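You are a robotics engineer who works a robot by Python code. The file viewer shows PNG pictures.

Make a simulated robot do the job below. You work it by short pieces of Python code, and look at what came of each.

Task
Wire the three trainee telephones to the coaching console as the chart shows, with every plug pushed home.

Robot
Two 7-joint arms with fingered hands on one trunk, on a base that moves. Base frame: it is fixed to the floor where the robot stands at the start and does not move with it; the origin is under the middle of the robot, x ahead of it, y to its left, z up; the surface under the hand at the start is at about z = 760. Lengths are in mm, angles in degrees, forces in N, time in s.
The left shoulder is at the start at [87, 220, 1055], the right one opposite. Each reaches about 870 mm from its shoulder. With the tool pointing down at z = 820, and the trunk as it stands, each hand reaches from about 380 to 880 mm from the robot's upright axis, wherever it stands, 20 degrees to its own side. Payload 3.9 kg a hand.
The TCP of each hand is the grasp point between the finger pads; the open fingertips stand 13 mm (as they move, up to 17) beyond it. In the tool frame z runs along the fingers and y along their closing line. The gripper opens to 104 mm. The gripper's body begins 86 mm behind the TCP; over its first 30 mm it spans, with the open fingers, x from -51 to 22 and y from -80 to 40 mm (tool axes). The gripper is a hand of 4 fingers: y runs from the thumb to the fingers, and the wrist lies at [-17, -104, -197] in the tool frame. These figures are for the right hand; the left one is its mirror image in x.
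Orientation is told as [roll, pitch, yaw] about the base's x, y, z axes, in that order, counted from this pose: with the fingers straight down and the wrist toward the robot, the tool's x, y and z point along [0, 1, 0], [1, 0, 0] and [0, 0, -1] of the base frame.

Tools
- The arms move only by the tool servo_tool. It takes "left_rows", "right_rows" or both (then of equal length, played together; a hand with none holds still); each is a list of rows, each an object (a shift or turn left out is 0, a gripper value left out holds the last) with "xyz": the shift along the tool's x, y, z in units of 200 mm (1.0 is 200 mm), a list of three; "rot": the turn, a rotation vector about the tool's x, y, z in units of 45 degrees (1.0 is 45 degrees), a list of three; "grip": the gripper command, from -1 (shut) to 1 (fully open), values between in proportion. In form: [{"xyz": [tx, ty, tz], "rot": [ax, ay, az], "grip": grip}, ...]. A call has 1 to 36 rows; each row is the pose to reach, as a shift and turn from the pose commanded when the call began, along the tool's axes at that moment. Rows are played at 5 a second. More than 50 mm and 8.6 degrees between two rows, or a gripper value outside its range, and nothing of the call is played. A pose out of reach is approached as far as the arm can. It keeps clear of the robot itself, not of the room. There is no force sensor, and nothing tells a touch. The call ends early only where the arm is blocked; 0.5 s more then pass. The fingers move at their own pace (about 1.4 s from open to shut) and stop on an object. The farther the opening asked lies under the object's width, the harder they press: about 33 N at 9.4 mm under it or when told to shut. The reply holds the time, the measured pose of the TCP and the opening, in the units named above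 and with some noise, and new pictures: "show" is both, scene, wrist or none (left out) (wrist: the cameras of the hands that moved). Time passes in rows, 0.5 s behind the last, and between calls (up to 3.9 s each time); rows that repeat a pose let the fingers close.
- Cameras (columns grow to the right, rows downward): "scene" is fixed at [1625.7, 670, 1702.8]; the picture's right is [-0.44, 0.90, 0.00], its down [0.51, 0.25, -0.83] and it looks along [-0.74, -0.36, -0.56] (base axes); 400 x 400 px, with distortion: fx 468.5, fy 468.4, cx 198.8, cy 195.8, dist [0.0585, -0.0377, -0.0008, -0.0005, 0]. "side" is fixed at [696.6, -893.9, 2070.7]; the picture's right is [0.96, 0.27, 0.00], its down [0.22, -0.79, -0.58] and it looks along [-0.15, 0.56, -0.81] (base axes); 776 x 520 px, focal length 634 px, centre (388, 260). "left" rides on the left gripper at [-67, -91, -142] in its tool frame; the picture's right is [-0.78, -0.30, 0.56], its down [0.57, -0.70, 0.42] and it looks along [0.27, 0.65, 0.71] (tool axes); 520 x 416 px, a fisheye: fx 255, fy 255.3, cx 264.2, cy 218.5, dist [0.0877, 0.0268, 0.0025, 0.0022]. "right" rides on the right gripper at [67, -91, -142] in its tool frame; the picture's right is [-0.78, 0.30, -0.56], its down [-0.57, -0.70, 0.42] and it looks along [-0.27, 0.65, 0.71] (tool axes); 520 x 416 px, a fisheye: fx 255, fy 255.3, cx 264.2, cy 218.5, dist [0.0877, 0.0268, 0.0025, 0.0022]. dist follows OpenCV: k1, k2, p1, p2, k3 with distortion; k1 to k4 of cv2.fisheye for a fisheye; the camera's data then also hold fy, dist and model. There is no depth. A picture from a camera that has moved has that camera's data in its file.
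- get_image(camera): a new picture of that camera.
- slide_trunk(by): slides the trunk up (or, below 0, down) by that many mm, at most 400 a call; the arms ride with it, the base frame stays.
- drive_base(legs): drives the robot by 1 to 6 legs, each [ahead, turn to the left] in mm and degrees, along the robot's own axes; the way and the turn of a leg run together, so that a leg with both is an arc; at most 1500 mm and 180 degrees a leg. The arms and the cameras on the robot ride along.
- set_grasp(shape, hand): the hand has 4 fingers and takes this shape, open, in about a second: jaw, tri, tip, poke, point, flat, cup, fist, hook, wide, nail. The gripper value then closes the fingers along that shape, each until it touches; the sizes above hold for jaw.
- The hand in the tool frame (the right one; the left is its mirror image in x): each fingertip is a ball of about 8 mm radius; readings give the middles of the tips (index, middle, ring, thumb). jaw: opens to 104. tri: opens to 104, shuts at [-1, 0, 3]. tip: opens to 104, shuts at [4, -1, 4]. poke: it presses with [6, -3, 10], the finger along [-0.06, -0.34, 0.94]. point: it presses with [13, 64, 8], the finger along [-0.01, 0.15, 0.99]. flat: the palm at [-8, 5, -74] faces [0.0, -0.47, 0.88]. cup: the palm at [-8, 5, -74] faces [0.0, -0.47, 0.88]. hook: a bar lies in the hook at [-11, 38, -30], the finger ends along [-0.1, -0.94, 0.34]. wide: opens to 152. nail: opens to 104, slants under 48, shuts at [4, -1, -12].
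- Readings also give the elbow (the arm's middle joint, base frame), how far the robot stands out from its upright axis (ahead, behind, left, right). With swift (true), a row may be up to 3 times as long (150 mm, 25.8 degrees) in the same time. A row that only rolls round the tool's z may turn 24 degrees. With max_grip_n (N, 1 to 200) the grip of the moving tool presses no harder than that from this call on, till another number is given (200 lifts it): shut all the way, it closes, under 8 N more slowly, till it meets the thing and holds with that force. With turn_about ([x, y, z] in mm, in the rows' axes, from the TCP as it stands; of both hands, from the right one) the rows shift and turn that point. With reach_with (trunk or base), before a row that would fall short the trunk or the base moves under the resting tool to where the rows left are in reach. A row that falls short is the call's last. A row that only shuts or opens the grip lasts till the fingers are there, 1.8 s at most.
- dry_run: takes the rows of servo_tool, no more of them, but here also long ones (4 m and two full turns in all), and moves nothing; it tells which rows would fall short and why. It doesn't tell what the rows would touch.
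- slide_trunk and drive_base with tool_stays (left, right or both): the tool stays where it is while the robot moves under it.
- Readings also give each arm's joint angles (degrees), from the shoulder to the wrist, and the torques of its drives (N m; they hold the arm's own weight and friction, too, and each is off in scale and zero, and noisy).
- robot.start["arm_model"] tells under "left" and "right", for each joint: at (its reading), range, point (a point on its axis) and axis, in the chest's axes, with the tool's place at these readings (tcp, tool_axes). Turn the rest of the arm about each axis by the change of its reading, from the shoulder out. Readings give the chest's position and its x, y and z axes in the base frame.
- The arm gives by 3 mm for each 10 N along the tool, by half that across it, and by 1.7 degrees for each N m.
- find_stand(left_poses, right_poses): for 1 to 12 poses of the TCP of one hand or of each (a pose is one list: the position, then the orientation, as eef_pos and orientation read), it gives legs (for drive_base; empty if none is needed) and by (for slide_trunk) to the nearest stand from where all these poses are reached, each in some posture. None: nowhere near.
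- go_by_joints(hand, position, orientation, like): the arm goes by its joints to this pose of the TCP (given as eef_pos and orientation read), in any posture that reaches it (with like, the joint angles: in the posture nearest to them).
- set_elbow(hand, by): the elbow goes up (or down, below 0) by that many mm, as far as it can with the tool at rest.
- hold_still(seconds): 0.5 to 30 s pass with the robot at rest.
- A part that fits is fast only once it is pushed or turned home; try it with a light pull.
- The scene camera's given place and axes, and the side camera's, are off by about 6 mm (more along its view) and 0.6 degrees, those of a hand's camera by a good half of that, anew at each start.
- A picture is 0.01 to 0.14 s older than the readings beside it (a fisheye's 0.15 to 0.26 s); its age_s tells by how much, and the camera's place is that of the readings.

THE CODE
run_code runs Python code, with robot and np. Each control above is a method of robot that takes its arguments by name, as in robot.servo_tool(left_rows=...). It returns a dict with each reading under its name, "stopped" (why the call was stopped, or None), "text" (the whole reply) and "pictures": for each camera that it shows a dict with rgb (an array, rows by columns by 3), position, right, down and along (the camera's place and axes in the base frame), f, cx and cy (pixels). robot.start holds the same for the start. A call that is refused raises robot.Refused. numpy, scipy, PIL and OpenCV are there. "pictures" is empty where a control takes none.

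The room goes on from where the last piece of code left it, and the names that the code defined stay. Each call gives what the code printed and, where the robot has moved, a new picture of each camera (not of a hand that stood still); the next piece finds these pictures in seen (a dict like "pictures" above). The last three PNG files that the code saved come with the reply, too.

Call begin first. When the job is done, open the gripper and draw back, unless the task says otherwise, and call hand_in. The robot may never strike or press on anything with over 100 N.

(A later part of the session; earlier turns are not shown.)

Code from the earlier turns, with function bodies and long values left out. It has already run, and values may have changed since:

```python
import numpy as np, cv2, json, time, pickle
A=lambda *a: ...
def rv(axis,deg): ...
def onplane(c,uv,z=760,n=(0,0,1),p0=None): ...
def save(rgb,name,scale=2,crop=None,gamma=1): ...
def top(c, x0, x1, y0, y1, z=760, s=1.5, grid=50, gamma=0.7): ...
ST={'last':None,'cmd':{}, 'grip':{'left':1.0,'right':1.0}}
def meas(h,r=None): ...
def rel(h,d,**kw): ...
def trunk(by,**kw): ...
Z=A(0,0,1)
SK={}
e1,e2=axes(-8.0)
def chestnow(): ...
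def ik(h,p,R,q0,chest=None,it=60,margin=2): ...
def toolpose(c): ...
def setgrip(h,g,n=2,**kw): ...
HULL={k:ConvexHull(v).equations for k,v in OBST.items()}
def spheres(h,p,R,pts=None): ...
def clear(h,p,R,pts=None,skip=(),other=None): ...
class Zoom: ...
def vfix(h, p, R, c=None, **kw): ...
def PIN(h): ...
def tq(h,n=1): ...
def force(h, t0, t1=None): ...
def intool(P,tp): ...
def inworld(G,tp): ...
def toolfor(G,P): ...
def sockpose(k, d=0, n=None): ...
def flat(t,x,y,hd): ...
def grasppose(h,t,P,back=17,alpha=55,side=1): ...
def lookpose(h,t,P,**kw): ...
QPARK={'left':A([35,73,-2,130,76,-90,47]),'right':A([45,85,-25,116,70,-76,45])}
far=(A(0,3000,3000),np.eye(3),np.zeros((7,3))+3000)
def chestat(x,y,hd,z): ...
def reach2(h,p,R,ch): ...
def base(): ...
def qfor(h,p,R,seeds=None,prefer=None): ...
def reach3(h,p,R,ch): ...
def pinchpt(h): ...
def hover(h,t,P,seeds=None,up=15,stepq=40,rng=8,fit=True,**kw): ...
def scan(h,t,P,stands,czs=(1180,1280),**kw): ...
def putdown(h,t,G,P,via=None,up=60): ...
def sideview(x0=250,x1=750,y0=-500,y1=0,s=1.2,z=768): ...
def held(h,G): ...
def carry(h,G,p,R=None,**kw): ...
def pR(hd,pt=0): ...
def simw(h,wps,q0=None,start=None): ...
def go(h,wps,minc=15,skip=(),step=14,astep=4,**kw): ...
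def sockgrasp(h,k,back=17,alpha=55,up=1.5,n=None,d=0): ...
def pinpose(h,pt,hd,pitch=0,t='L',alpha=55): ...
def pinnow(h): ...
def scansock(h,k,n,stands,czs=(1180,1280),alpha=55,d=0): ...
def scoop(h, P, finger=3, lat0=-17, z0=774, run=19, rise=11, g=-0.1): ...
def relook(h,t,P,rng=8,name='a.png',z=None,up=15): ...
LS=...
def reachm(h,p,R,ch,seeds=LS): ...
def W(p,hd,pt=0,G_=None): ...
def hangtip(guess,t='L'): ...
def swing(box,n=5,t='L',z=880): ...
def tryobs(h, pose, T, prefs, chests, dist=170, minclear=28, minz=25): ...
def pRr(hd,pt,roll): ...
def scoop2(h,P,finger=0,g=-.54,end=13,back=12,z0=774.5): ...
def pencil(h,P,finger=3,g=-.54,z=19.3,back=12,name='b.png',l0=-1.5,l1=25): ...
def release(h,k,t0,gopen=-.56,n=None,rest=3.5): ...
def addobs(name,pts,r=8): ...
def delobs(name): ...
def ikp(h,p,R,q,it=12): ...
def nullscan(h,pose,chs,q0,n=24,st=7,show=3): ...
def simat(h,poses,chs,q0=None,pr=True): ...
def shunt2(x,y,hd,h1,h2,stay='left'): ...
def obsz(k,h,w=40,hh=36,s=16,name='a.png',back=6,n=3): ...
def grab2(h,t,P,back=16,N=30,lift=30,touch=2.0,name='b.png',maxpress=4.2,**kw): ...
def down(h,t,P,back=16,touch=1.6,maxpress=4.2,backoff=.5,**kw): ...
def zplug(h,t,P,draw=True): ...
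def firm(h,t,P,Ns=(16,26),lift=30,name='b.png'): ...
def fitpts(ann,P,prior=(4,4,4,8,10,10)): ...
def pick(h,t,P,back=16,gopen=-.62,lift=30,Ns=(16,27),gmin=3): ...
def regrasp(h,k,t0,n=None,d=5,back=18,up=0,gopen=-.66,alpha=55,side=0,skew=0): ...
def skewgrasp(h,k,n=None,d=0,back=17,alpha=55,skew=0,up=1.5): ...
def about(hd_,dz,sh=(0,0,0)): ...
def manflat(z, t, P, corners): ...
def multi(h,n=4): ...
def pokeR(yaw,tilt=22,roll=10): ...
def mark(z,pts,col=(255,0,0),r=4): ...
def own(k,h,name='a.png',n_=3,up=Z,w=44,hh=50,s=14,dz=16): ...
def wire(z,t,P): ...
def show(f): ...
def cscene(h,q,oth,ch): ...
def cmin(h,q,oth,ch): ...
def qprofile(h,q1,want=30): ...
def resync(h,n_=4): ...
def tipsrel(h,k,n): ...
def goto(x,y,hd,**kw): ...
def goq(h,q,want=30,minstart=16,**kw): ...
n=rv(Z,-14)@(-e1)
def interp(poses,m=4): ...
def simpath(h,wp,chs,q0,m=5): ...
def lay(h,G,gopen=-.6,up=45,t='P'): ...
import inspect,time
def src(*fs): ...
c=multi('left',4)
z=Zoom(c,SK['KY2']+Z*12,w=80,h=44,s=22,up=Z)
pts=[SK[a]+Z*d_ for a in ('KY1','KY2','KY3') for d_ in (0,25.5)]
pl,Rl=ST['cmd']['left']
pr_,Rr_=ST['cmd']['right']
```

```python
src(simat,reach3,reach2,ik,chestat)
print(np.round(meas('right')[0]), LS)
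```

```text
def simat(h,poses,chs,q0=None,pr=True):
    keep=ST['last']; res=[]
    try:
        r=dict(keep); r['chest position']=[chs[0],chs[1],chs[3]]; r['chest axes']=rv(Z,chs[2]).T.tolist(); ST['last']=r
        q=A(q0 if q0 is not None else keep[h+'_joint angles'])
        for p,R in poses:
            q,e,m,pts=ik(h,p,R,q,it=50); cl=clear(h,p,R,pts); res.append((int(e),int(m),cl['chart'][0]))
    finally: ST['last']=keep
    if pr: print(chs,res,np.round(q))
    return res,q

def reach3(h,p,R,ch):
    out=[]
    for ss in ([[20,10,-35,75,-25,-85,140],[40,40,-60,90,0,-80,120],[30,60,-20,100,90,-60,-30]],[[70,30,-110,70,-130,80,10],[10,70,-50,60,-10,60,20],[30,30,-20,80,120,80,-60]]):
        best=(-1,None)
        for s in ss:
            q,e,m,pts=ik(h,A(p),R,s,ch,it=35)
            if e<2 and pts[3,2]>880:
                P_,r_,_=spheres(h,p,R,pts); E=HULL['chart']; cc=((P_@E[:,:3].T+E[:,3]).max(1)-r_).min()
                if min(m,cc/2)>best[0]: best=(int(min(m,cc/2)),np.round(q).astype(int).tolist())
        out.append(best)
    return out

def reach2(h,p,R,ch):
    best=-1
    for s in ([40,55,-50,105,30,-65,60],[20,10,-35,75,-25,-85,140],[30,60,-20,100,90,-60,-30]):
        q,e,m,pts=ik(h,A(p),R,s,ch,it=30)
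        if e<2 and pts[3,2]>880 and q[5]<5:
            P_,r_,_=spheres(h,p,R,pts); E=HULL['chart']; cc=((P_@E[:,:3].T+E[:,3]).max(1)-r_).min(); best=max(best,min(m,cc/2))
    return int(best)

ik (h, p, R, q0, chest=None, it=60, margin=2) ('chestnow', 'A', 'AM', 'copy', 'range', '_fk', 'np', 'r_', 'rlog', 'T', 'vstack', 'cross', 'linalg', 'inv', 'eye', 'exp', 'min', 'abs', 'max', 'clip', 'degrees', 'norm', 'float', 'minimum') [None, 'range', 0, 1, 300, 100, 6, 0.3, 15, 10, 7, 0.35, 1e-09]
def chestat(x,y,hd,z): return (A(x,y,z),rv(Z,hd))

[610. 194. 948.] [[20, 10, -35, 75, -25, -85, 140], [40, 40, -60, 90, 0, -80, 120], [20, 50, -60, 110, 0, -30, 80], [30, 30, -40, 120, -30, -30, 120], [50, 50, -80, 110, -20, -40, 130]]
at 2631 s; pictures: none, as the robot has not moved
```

```python
SEEDS=[[20,10,-35,75,-25,-85,140],[40,40,-60,90,0,-80,120],[30,60,-20,100,90,-60,-30],[40,55,-50,105,30,-65,60],[70,30,-110,70,-130,80,10],[10,70,-50,60,-10,60,20],[30,30,-20,80,120,80,-60]]
def pathscan(h,poses,stands,czs=(1180,1280),m=3,seeds=SEEDS,top_=8):
    ip=interp(poses,m); res=[]
    for st in stands:
        for cz in czs:
            ch=chestat(*st,cz); seen_=[]
            for s_ in seeds:
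                q,e,mg,pts=ik(h,*ip[-1],s_,ch,it=35)
                if e>2 or pts[3,2]<880 or any(np.abs(q-u).max()<15 for u in seen_): continue
                seen_.append(q); qe=q.copy(); worst=mg; cc=999
                for p_,R_ in ip[::-1]:
                    q,e,mg,pts=ik(h,p_,R_,q,ch,it=25)
                    if e>3: worst=-1; break
                    P_,r_,_=spheres(h,p_,R_,pts); E=HULL['chart']; cc=min(cc,((P_@E[:,:3].T+E[:,3]).max(1)-r_).min())
                    worst=min(worst,mg,(pts[3,2]-860))
                if worst>0: res.append((int(min(worst,cc/2)),st,cz,np.round(q).astype(int).tolist(),np.round(qe).astype(int).tolist()))
    res.sort(key=lambda r:-r[0])
    for r in res[:top_]: print(r)
    return res
def Gnom(h,t,back=14.5):
    P_=flat(t,400,0,0); return intool(P_,grasppose(h,t,P_,back=back))
h='right'; t='P'; k='KP1'
Gn=Gnom(h,t)
for ang in (0,8,14,20):
    n=rv(Z,ang)@(-e1); print(ang,{a:v for a,v in clear(h,*toolfor(Gn,sockpose(k,0,n)),other=far).items() if v[0]<25})
n=rv(Z,8)@(-e1)
P=flat(t,335,-88,80)
poses=[toolfor(Gn,P),W((335,-88,900),80,0,Gn),W((400,30,930),90,-40,Gn),toolfor(Gn,sockpose(k,100,n)),toolfor(Gn,sockpose(k,0,n))]
t_=time.time()
res=pathscan(h,poses,[(x,y,hd) for x in (-40,10) for y in (-100,0,100) for hd in (-10,10,30)],czs=(1180,1280)); print(time.time()-t_)
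```

```text
0 {'console': (4, 'hand5'), 'plugKL3': (-7, 'hand1'), 'archB': (6, 'hand9'), 'plugKP3': (17, 'hand6'), 'cordK3': (23, 'hand12'), 'plugKP2': (-4, 'hand5')}
8 {'console': (4, 'hand5'), 'plugKL3': (-3, 'hand1'), 'archB': (9, 'hand9'), 'plugKP3': (14, 'hand6'), 'cordK3': (20, 'hand12'), 'plugKP2': (-4, 'hand5')}
14 {'console': (4, 'hand5'), 'plugKL3': (-1, 'hand1'), 'archB': (12, 'hand9'), 'plugKP3': (13, 'hand6'), 'cordK': (22, 'hand16'), 'cordK3': (18, 'hand12'), 'plugKP2': (-5, 'hand6')}
20 {'console': (4, 'hand5'), 'plugKL3': (2, 'hand1'), 'archB': (15, 'hand9'), 'plugKP3': (11, 'hand7'), 'cordK': (12, 'hand16'), 'cordK3': (16, 'hand15'), 'plugKP2': (-8, 'hand6')}
(10, (-40, -100, 10), 1280, [-21, 30, -51, 109, -38, -47, 121], [19, -1, -57, 56, -82, -24, 54])
(10, (-40, 0, -10), 1280, [-13, 32, -51, 109, -18, -39, 97], [44, 5, -94, 59, -65, -30, 74])
(9, (-40, -100, 10), 1280, [-21, 30, -51, 109, -38, -47, 121], [43, 8, -92, 59, -51, -43, 68])
(7, (-40, 100, -10), 1280, [-19, 38, -37, 112, 0, -32, 80], [44, 23, -94, 73, -73, -29, 81])
(7, (-40, 100, -10), 1280, [-20, 36, -36, 112, 2, -33, 76], [2, 3, -51, 80, -12, -6, -38])
(7, (-40, 100, -10), 1280, [-20, 37, -37, 112, 1, -32, 78], [29, 21, -75, 72, -87, -17, 76])
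(7, (-40, 100, -10), 1280, [-20, 36, -36, 112, 2, -33, 76], [4, 4, -51, 75, -41, -1, -7])
(7, (10, -100, -10), 1280, [-12, 27, -66, 105, -36, -47, 113], [39, -13, -96, 45, -62, -33, 68])
27.586606979370117
at 2631 s; pictures: none, as the robot has not moved
```

```python
pk=lookpose(h,t,P)
r1=pathscan(h,[pk,toolfor(Gn,P),W((335,-88,900),80,0,Gn)],[(8,-163,25)]+[(x,y,hd) for x in (-120,-40) for y in (-100,0,100) for hd in (-20,5,25)],czs=(1180,1280),m=1,top_=14)
print()
r2=pathscan(h,[toolfor(Gn,sockpose(k,100,n)),toolfor(Gn,sockpose(k,0,n))],[(x,y,hd) for x in (-40,10) for y in (0,100,160) for hd in (-10,10)],czs=(1180,1280),m=1,top_=14)
```

```text
(34, (-120, -100, -20), 1280, [18, 24, -71, 98, -8, -49, 106], [19, 17, -66, 109, -4, -66, 99])
(27, (-120, 0, -20), 1280, [13, 35, -60, 103, 2, -42, 94], [14, 29, -56, 117, 5, -61, 90])
(26, (-120, 0, -20), 1280, [19, 39, -68, 103, 1, -41, 105], [26, 39, -68, 117, 7, -57, 105])
(24, (-120, 100, -20), 1280, [11, 44, -52, 104, 17, -35, 82], [12, 42, -47, 119, 19, -53, 82])
(24, (-120, 100, -20), 1280, [20, 51, -64, 103, 12, -30, 98], [25, 54, -62, 119, 17, -46, 100])
(23, (-120, -100, -20), 1180, [21, 27, -67, 115, 0, -64, 102], [24, 14, -61, 120, 2, -82, 95])
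(23, (-40, -100, -20), 1280, [3, 29, -70, 109, -18, -50, 104], [5, 21, -69, 120, -15, -68, 97])
(21, (-120, -100, -20), 1180, [28, 31, -73, 116, 2, -63, 110], [38, 25, -70, 122, 10, -79, 111])
(19, (-120, -100, 5), 1280, [-9, 35, -48, 112, -19, -49, 111], [-4, 30, -48, 125, -14, -68, 103])
(18, (-120, -100, 5), 1280, [-5, 40, -53, 112, -19, -50, 118], [8, 43, -59, 126, -10, -69, 120])
(17, (-120, 100, -20), 1180, [58, 69, -83, 109, -134, 27, -83], [97, 68, -110, 118, -130, 28, -61])
(16, (-120, 0, -20), 1180, [13, 37, -53, 120, 10, -58, 88], [18, 26, -49, 128, 11, -78, 86])
(15, (-40, 0, -20), 1280, [-1, 41, -59, 114, -7, -42, 96], [1, 36, -58, 129, -4, -61, 90])
(14, (-120, 0, -20), 1180, [22, 45, -62, 121, 10, -54, 100], [31, 41, -60, 130, 18, -71, 103])

(46, (-40, 0, 10), 1280, [37, 34, -82, 98, -42, -46, 47], [38, 27, -90, 77, -57, -43, 68])
(45, (-40, 100, -10), 1280, [44, 31, -88, 94, -46, -30, 51], [44, 23, -94, 73, -73, -29, 81])
(45, (-40, 160, -10), 1280, [43, 41, -86, 98, -55, -25, 59], [44, 32, -94, 78, -81, -27, 91])
(45, (-40, 160, -10), 1280, [37, 40, -81, 98, -53, -23, 52], [28, 30, -71, 78, -102, -13, 92])
(43, (-40, 100, -10), 1280, [35, 28, -79, 94, -44, -26, 38], [29, 21, -75, 72, -87, -17, 76])
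(41, (10, 100, -10), 1280, [38, 33, -88, 102, -47, -35, 44], [38, 26, -94, 81, -70, -33, 72])
(40, (10, 0, 10), 1280, [31, 33, -83, 103, -45, -51, 42], [33, 27, -91, 83, -58, -48, 63])
(37, (-40, 160, -10), 1280, [17, 30, -63, 101, -29, -17, 7], [4, 14, -51, 81, -34, 0, -7])
(37, (10, 0, -10), 1180, [50, 18, -88, 106, -24, -51, 29], [45, 15, -94, 90, -40, -43, 45])
(37, (10, 160, -10), 1280, [37, 44, -86, 107, -54, -30, 53], [38, 36, -93, 86, -78, -31, 81])
(37, (10, 160, -10), 1280, [24, 40, -75, 107, -50, -23, 37], [20, 33, -70, 85, -96, -15, 79])
(36, (-40, 0, -10), 1180, [58, 18, -88, 99, -21, -45, 35], [51, 13, -93, 82, -39, -37, 51])
(36, (-40, 100, 10), 1280, [20, 48, -68, 108, -51, -34, 45], [20, 40, -72, 87, -75, -31, 70])
(36, (-40, 160, -10), 1280, [6, 20, -53, 106, -2, -21, -34], [3, 13, -51, 88, 2, -6, -45])
at 2631 s; pictures: none, as the robot has not moved
```

```python
c=seen['scene']
print([onplane(c,uv,760).round() for uv in [(226,76),(300,97),(398,128)]], ST['last']['stands out'])
goq('left',QPARK['left']); goq('right',QPARK['right'])
print(ST['last']['stands out'])
```

```text
[array([-767., -320.,  760.]), array([-651.,  142.,  760.]), array([-489.,  634.,  760.])] [728.0, 235.0, 548.0, 324.0]
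goq guard start 60 goal 79 worst 30 z 932/1218 min 932
off plan [ 31.  74. -14. 121.  48. -48.  40.] [41.8, 91.0, -32.9, 122.0, 46.5, -34.2, 55.1]
goq vias 0 clear 30
left t 2639.6 pos [ 378.8  271.  1215.3] rpy [-7.2 -2.7 17.9] gap 16.5 err [-0.41 -0.58 -0.71] [-0.09  0.    0.02] 
   q [ 36.   83.5  -5.9 130.1  82.  -81.1  48.5] elbow [ -40.1  361.  1240.4] stopped None
left clear {}
goq guard start 75 goal 276 worst 58 z 948/1187 min 948
goq vias 0 clear 30
right t 2644.9 pos [ 689.5 -204.9 1185.4] rpy [-0.2 -3.9 22.6] gap 20.6 err [0.5  0.6  0.15] [ 0.14 -0.06  0.19] 
   q [ 44.9  84.9 -24.3 115.9  70.3 -76.4  44.7] elbow [ 392.5 -527.  1248.4] stopped None
right clear {}
[641.0, 235.0, 570.0, 562.0]
at 2645 s; pictures: scene, right, left, side
```

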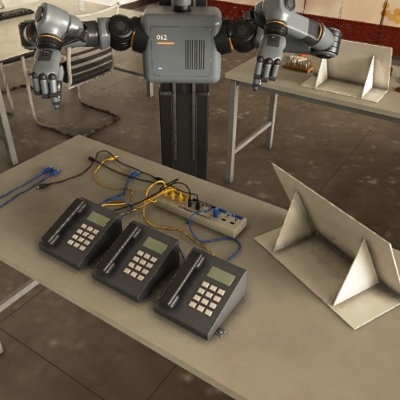

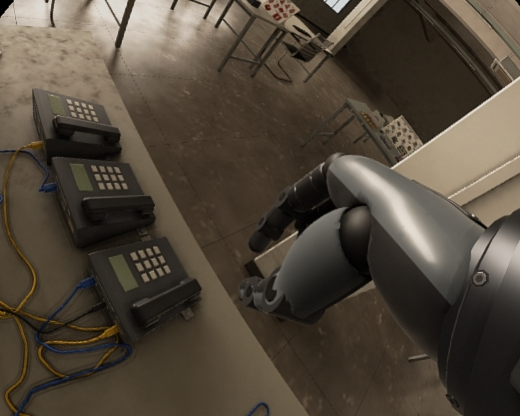

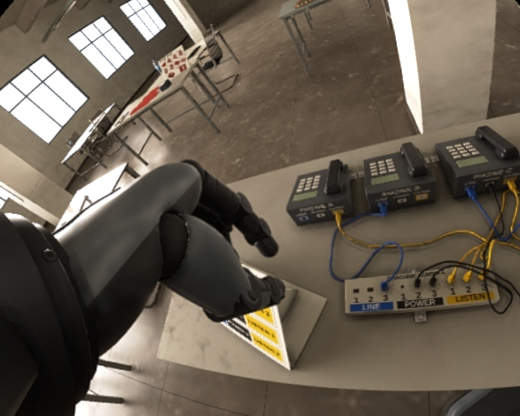

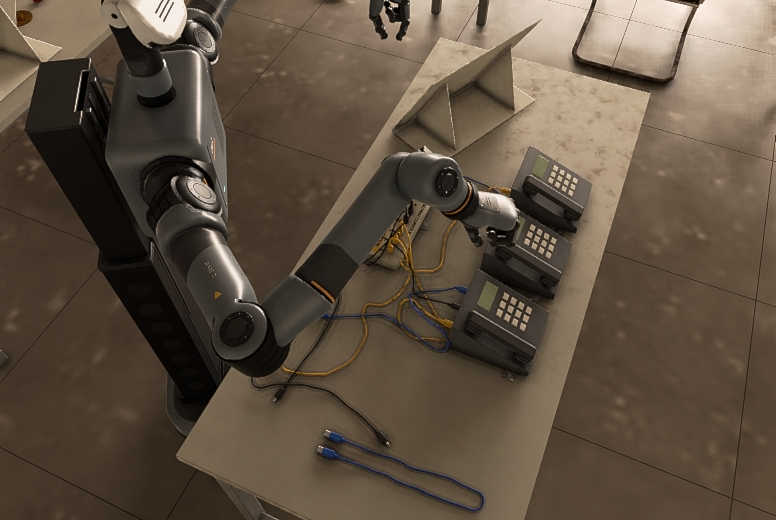

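```python
trunk(1280-chestnow()[0][2])
goto(-120,-50,-20)
h='right'; t='P'
P=flat(t,335,-88,80)
pk,Rk=lookpose(h,t,P)
q=qfor(h,pk+Z*60,Rk,seeds=[[18,28,-68,100,-4,-46,102]])
goq(h,q)
```

```text
trunk [10.1, -163.8, 1281.6] None
base [9.9, -163.6, -42.3] None
base [-112.7, -49.6, -42.7] None
base [-113.6, -53.4, -20.5] None
[-113.6  -53.4  -20.5]
qfor [ 18.  34. -66. 112.   1. -54. 101.] margin 32
goq guard start 327 goal 82 worst 82 z 1237/867 min 867
goq vias 0 clear 30
right t 2657.9 pos [ 324.1 -148.9  867.8] rpy [ 34.3   8.  -26.2] gap 20.6 err [ 0.36  0.76 -0.2 ] [-0.04  0.01 -0.08] 
   q [ 15.5  32.1 -63.3 112.6   0.8 -54.9  97.5] elbow [ -83.  -437.7 1037.3] stopped None
right clear {}
at 2658 s; pictures: scene, right, left, side
```

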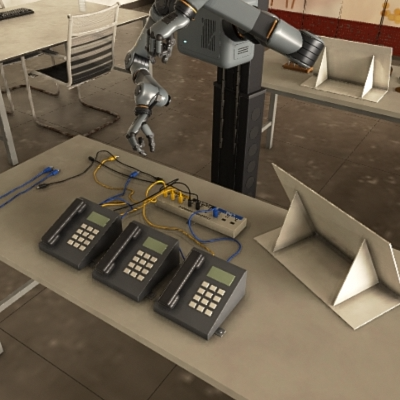

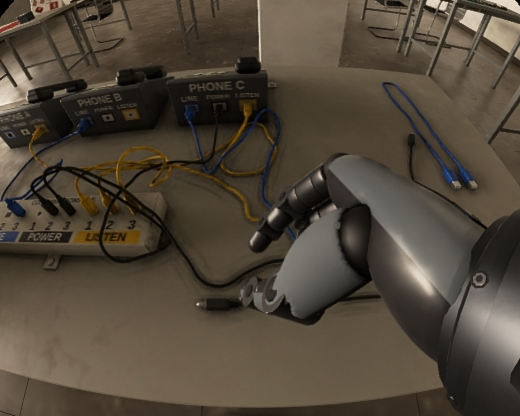

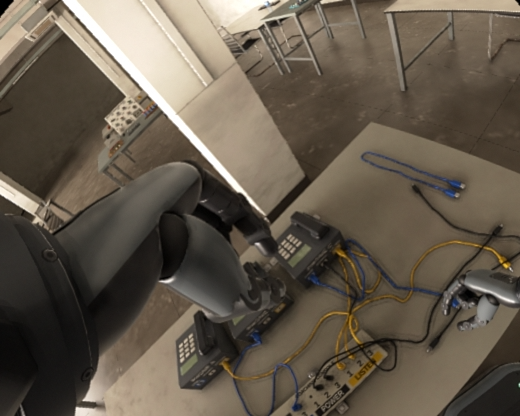

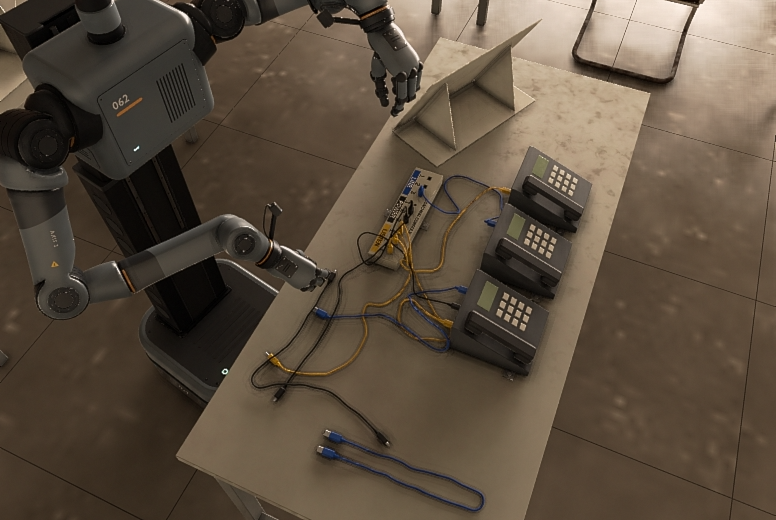

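```python
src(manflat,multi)
go(h,[(pk+Z*12,Rk)])
c=multi(h,3); z=Zoom(c,P[0]-P[1][:,0]*12,w=100,h=80,s=10)
save(np.hstack([z.im,wire(z,t,P)]),'a.png',scale=1,gamma=.75)
print(z.ex,z.ey)
```

```text
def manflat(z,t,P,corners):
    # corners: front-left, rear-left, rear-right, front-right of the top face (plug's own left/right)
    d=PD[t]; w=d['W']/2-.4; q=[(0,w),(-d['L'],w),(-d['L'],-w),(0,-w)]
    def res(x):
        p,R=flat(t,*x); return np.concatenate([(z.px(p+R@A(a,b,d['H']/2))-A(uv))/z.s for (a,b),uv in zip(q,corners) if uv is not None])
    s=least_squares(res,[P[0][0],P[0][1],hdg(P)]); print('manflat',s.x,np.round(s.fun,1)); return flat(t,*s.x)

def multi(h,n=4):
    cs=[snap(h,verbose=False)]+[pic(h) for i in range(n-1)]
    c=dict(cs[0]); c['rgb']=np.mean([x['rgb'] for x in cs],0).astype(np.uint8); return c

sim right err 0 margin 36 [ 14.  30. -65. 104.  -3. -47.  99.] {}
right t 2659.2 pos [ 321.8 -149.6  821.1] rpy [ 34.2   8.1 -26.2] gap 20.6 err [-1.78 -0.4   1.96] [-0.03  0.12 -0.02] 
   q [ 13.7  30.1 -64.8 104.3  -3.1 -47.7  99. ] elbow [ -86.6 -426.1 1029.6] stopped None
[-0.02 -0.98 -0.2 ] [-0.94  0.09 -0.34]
at 2660 s; pictures: scene, right, side, a.png
```

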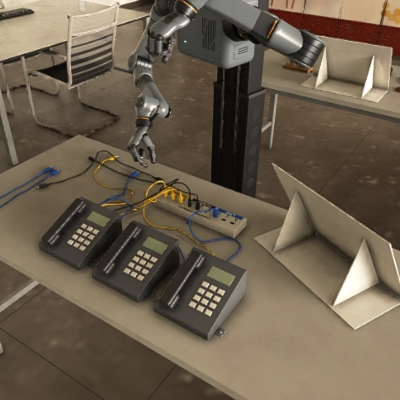

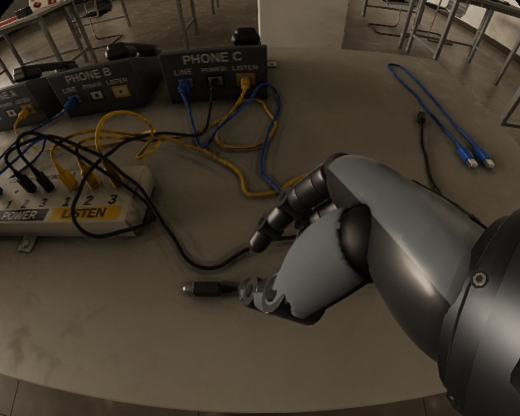

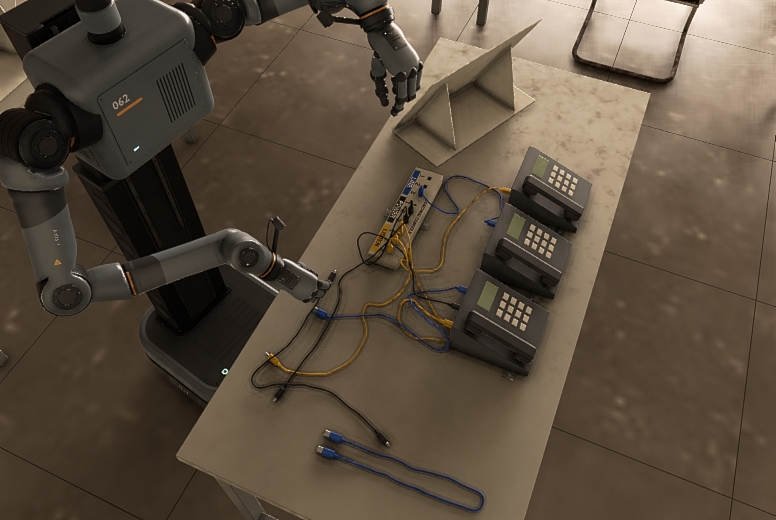

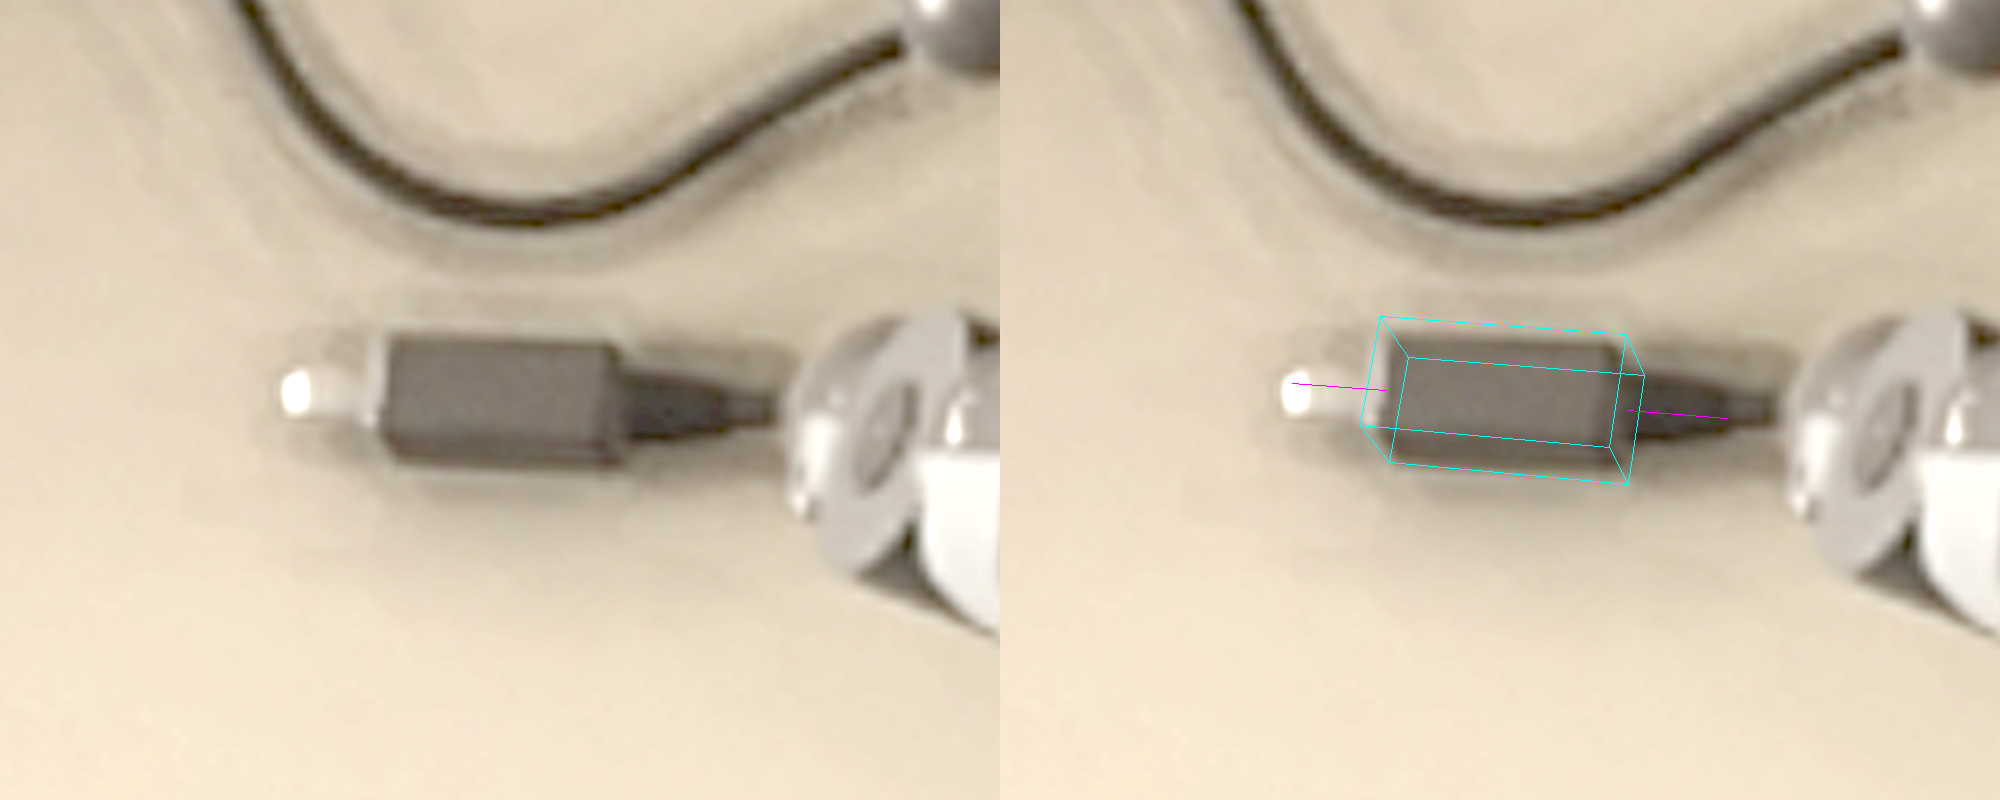

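```python
P=manflat(z,t,P,[(372,432),(610,447),(618,342),(380,333)])
im=top(c,290,420,-220,-30,z=766,s=7,grid=10,gamma=.55); save(im,'a.png',scale=1)
print(A(ST['last']['right_fingertips']), PIN(h))
pg,Rg=grasppose(h,t,P,back=14.5); print(pg, [np.round(pg+Rg@A(v)) for v in ST['last']['right_fingertips']])
```

```text
manflat [333.7  -88.02  82.08] [-0.9  0.2  0.4 -0.   0.7 -0.1 -0.2 -0.1]
[[  8.2  17.1   4.5]
 [-10.3  -4.  -46.1]
 [-29.6  -6.6 -53.8]
 [  0.3 -18.9   3. ]] [ 4.  -0.8  3.4]
[ 330.37 -107.5   772.14] [array([ 350., -106.,  771.]), array([ 317., -139.,  805.]), array([ 306., -156.,  801.]), array([314., -98., 772.])]
at 2660 s; pictures: a.png
```

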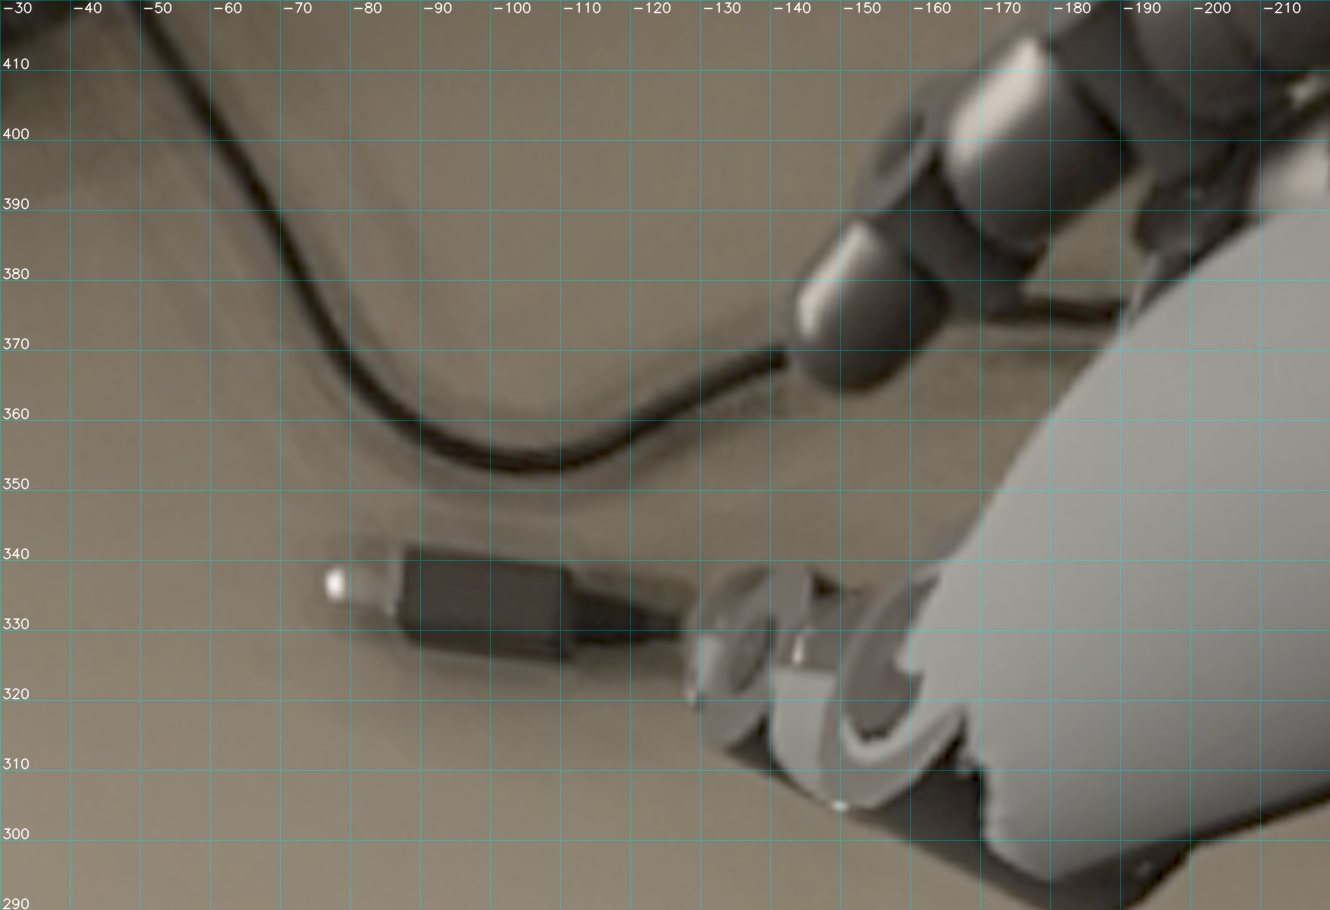

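```python
setgrip(h,-.93,max_grip_n=8)
pp=lambda x,y,z_: (A(x,y,z_)-Rg@PIN(h),Rg)
vfix(h,*pp(347,-143,790),step=10); vfix(h,*pp(347,-143,779),step=5)
t0=tq(h,2)
vfix(h,*pp(347,-143,772.7),step=3); print(force(h,t0))
rel(h,A(16,10,0),step=4,quiet=True); print(force(h,t0))
rel(h,A(16,14,0),step=4,quiet=True); print(force(h,t0))
rel(h,Z*30,step=8,quiet=True)
pk,Rk=lookpose(h,t,P); go(h,[(pk+Z*12,Rk)],grip=-.62)
c=multi(h,3); im=top(c,290,420,-220,-30,z=766,s=7,grid=10,gamma=.55); save(im,'a.png',scale=1)
```

```text
vfix d [ 22.17   1.09 -31.01] [0.   0.09 2.15]
vfix d [ -0.47   0.26 -10.19] [-0.06 -0.   -0.09]
vfix d [-1.28 -1.32 -7.11] [ 0.03 -0.01 -0.1 ]
[-0.18 -0.98  4.27]
[-1.87 -0.71  1.63]
[-1.34 -0.21  0.76]
sim right err 0 margin 40 [ 16.  31. -66. 104.  -1. -46.  98.] {'cordK3': (23, 'hand0')}
right t 2672.8 pos [ 324.6 -148.8  818.7] rpy [ 34.2   7.9 -24. ] gap 16.6 err [ 0.09  0.8  -0.44] [-0.11 -0.06  0.1 ] 
   q [ 15.3  30.9 -65.3 103.9  -0.4 -46.3  97.1] elbow [ -83.3 -429.5 1034.6] stopped None
at 2673 s; pictures: scene, right, side, a.png
```

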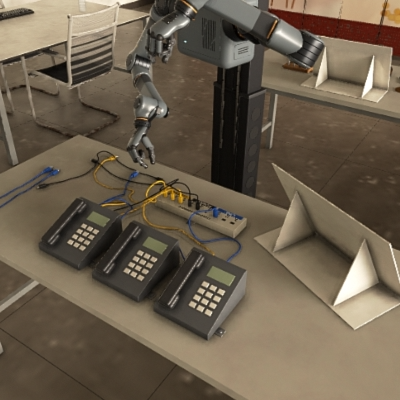

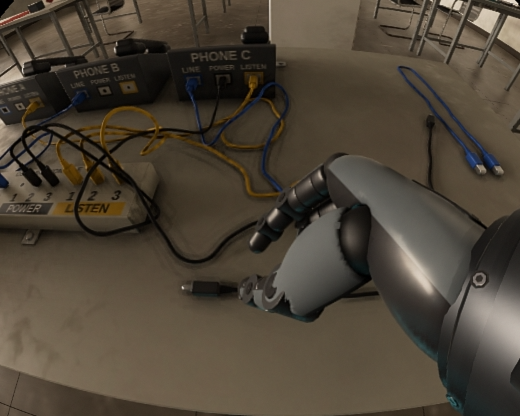

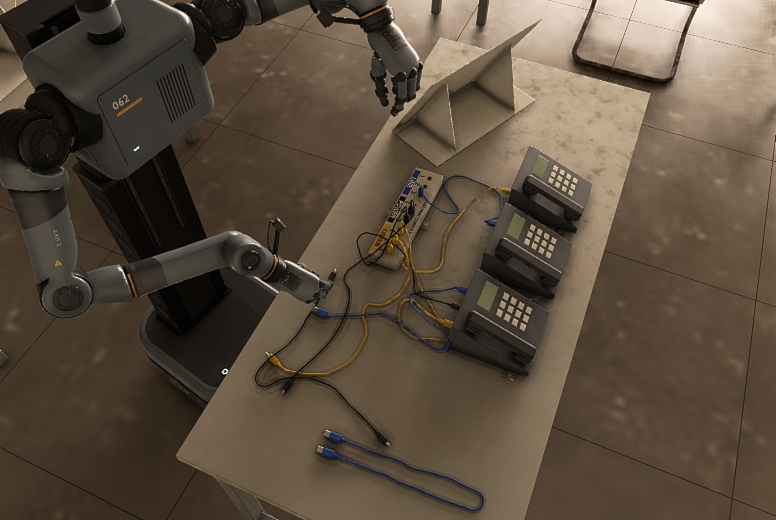

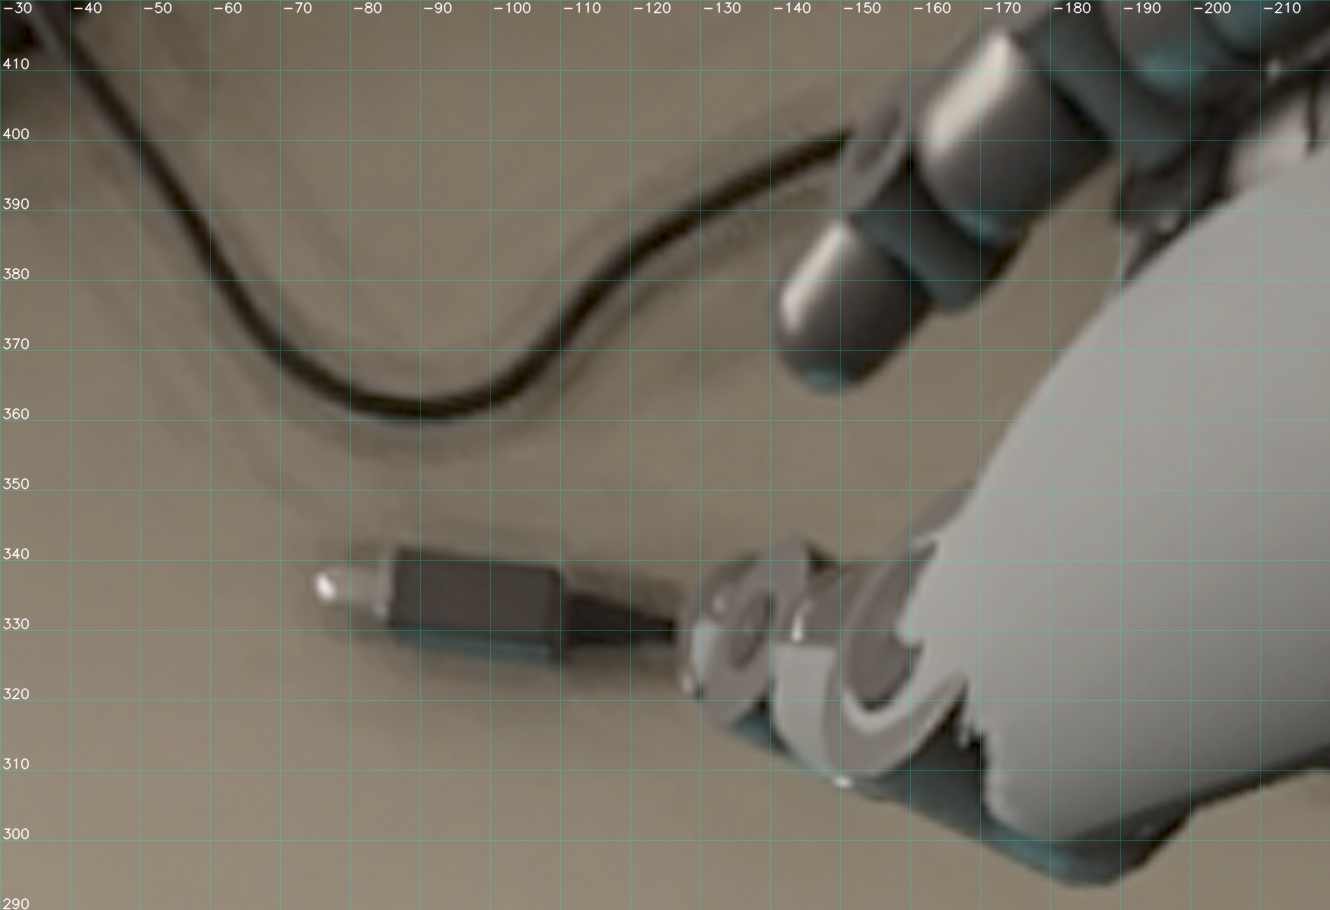

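```python
z=Zoom(c,P[0]-P[1][:,0]*12,w=70,h=56,s=10); save(wire(z,t,P),'c.png',scale=1,gamma=.75)
P=(P[0]+A(0,.6,0),P[1])
G=pick(h,t,P,back=14.5,gopen=-.62,Ns=(16,23))
```

```text
vfix d [  4.66  42.17 -25.74] [-0.06 -0.02 -0.07]
vfix d [  0.81   0.01 -17.09] [-0.06 -0.   -0.05]
mean corr [0.39 1.55 0.24]
pressed -1.0 F [-1.65 -0.91  1.73]
soft gap 6.5 [-0.19  0.1   0.98]
gaps [7.2, 7.2, 5.3, 4.8] [[7.9, 9.0, 3.0], [-0.5, -12.3, 2.8]]
at 2691 s; pictures: scene, right, side, c.png, a.png, b.png
```

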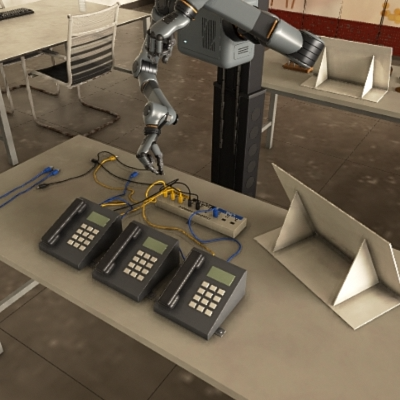

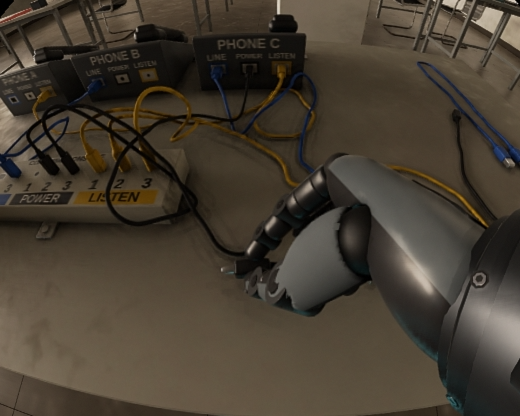

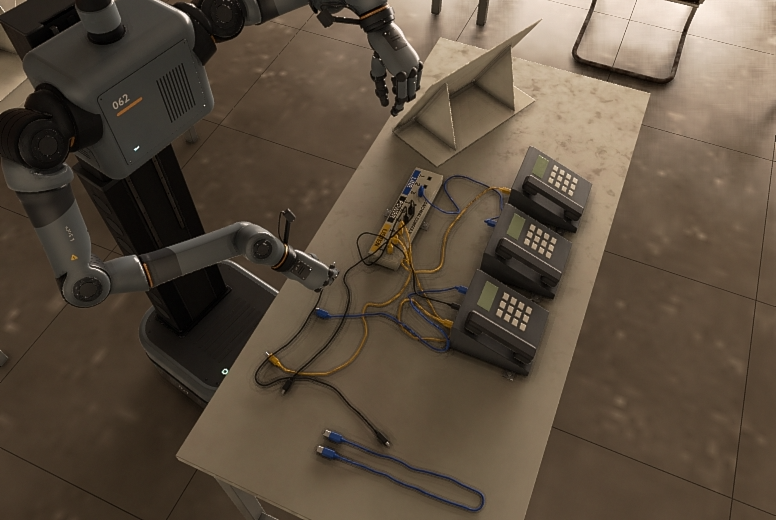

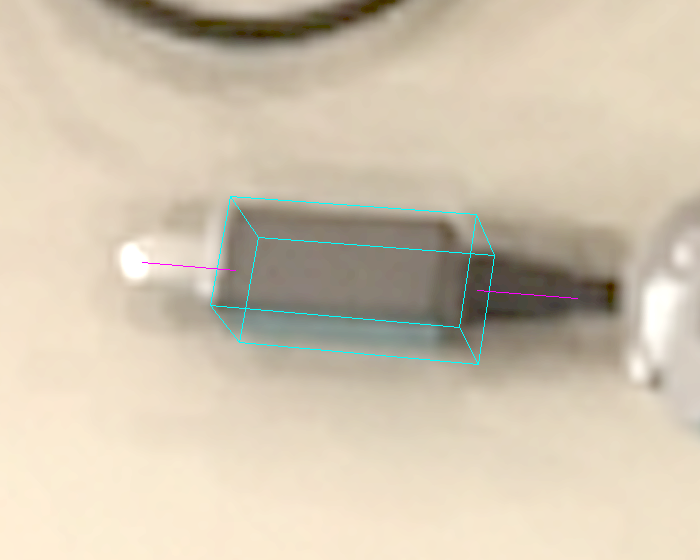

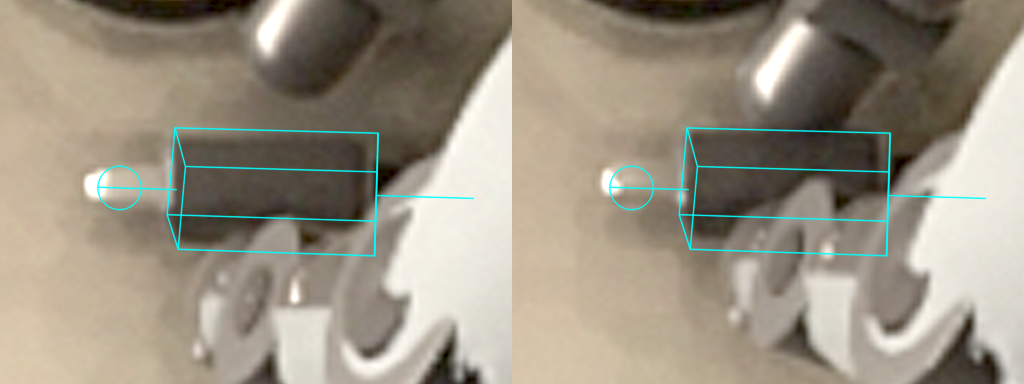

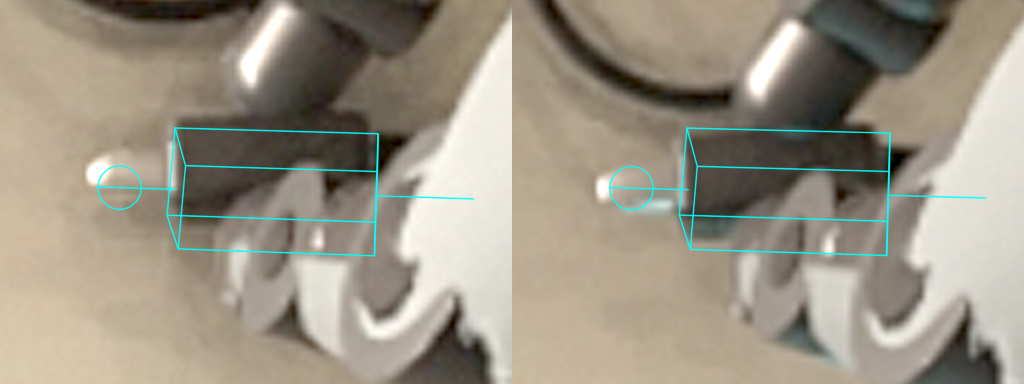

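```python
gs=[]
for i in range(3):
    r=robot.hold_still(seconds=1.0); gs.append(r['right_finger_gap'])
print(gs,r['right_fingertips'])
c=multi(h,3); Pn=inworld(G,toolpose(c)); z=Zoom(c,Pn[0]-Pn[1][:,0]*12,w=56,h=44,s=14)
save(np.hstack([z.im,wire(z,t,Pn)]),'a.png',scale=1,gamma=.65)
```

```text
[5.9, 5.9, 5.9] [[7.9, 9.0, 3.0], [-11.4, -2.1, -57.0], [-29.8, -4.2, -63.9], [-0.2, -11.9, 3.6]]
at 2694 s; pictures: scene, side, a.png
```

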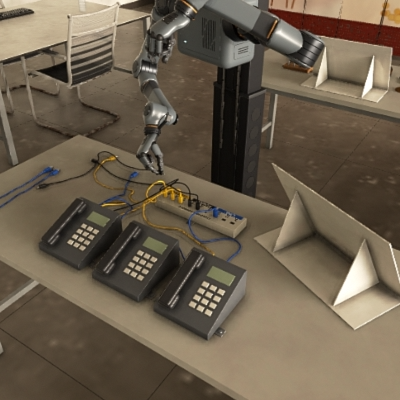

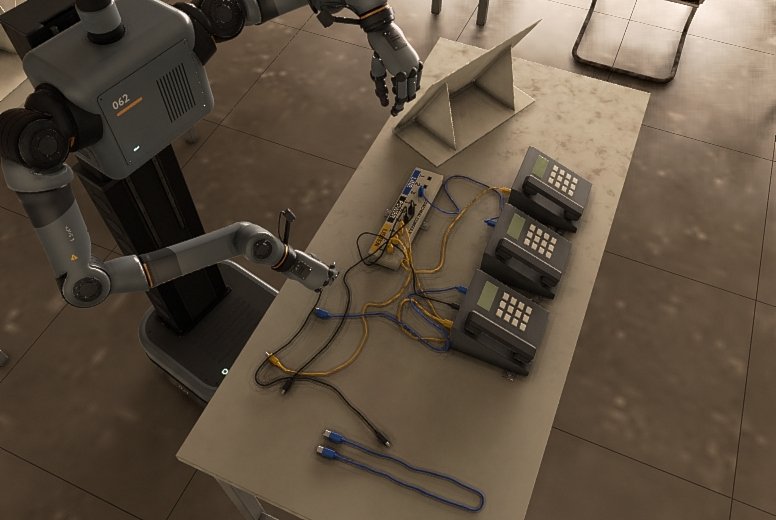

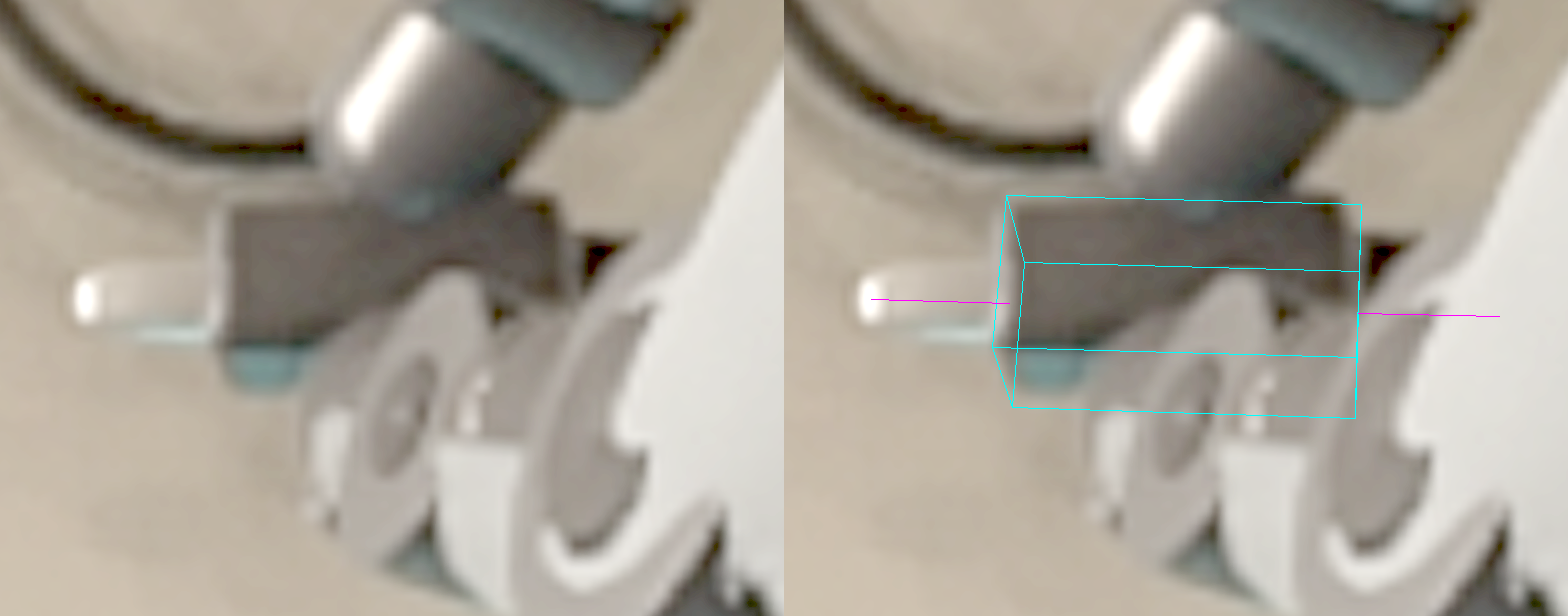

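```python
k='KP1'; n=rv(Z,10)@(-e1)
keep=ST['last']; r=dict(keep); r['right_joint angles']=[33,27,-91,83,-58,-48,63]; r['left_joint angles']=[84,-6,-97,50,66,-94,69]; ST['last']=r
try:
    o=tryobs('right',toolfor(G,sockpose(k,15,n)),SK[k]+Z*15,[(.45,-.5,.72),(.75,.1,.6)],[(5,-30,10,1280),(5,20,10,1280),(9,92,12,1280),(0,50,0,1280)])
finally: ST['last']=keep
```

```text
chest (5, -30, 10, 1280) worker err 0 margin 46 [ 30.  23. -85.  81. -58. -43.  57.]
obs left cost 0.1 q [ 71.  22. -99.  64.  52. -80.  53.] cam [565.  61. 947.] d 190 dir [ 0.45 -0.52  0.73] pix [455. 346.] {'phoneA': (43, 'hand14'), 'hsA': (43, 'hand14'), 'phoneB': (34, 'hand4'), 'plugBL': (36, 'hand2'), 'plugKL3': (33, 'hand6'), 'plugAY': (47, 'hand1'), 'archB': (46, 'hand6'), 'plugKP2': (49, 'hand7')}
obs left cost 0.3 q [  75.   10. -120.   29.  108.  -94.   67.] cam [643. 169. 931.] d 204 dir [0.8  0.05 0.6 ] pix [431. 334.] {'chart': (48, 'hand0'), 'console': (33, 'hand0'), 'phoneA': (46, 'hand18'), 'phoneB': (46, 'hand18'), 'plugKL3': (34, 'hand7'), 'archB': (47, 'hand5')}
chest (5, 20, 10, 1280) worker err 0 margin 55 [ 28.  32. -84.  88. -62. -42.  60.]
obs left cost 0.2 q [ 72.  19. -97.  66.  52. -81.  58.] cam [562.  66. 962.] d 197 dir [ 0.42 -0.47  0.77] pix [456. 346.] {'phoneA': (47, 'hand3'), 'hsA': (46, 'hand14'), 'phoneB': (36, 'hand4'), 'plugBL': (39, 'hand1'), 'plugKL3': (33, 'hand6'), 'plugAY': (45, 'hand0')}
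obs left cost 0.5 q [ 70.  12. -97.  40.  76. -98.  68.] cam [629. 146. 934.] d 196 dir [ 0.77 -0.07  0.64] pix [456. 346.] {'console': (33, 'hand0'), 'phoneB': (49, 'hand18'), 'plugKL3': (36, 'hand7')}
chest (9, 92, 12, 1280) worker err 0 margin 47 [ 24.  46. -83.  97. -69. -42.  68.]
obs left cost 0.2 q [  79.   -2. -104.   48.   65.  -98.   67.] cam [572.  56. 962.] d 207 dir [ 0.45 -0.5   0.74] pix [455. 311.] {'plugKL3': (33, 'hand5')}
obs left cost 2.5 q [ 76.   0. -99.  40.  70. -96.  71.] cam [616. 104. 966.] d 215 dir [ 0.64 -0.26  0.73] pix [458. 348.] {'plugKL3': (33, 'hand6')}
chest (0, 50, 0, 1280) worker err 0 margin 51 [ 32.  28. -86.  84. -65. -34.  62.]
obs left cost 0.1 q [  74.   24. -103.   64.   75.  -97.   49.] cam [555.  79. 948.] d 178 dir [ 0.43 -0.45  0.78] pix [441. 208.] {'plugKL3': (33, 'hand10'), 'cordK3': (44, 'hand18'), 'plugKP2': (46, 'hand14')}
obs left cost 0.7 q [ 69.  12. -97.  21.  89. -98.  54.] cam [664. 165. 941.] d 228 dir [0.81 0.03 0.58] pix [455. 328.] {'console': (33, 'hand0'), 'phoneA': (47, 'hand14'), 'hsA': (47, 'hand16'), 'plugAY': (47, 'hand3')}
at 2694 s; pictures: none, as the robot has not moved
```

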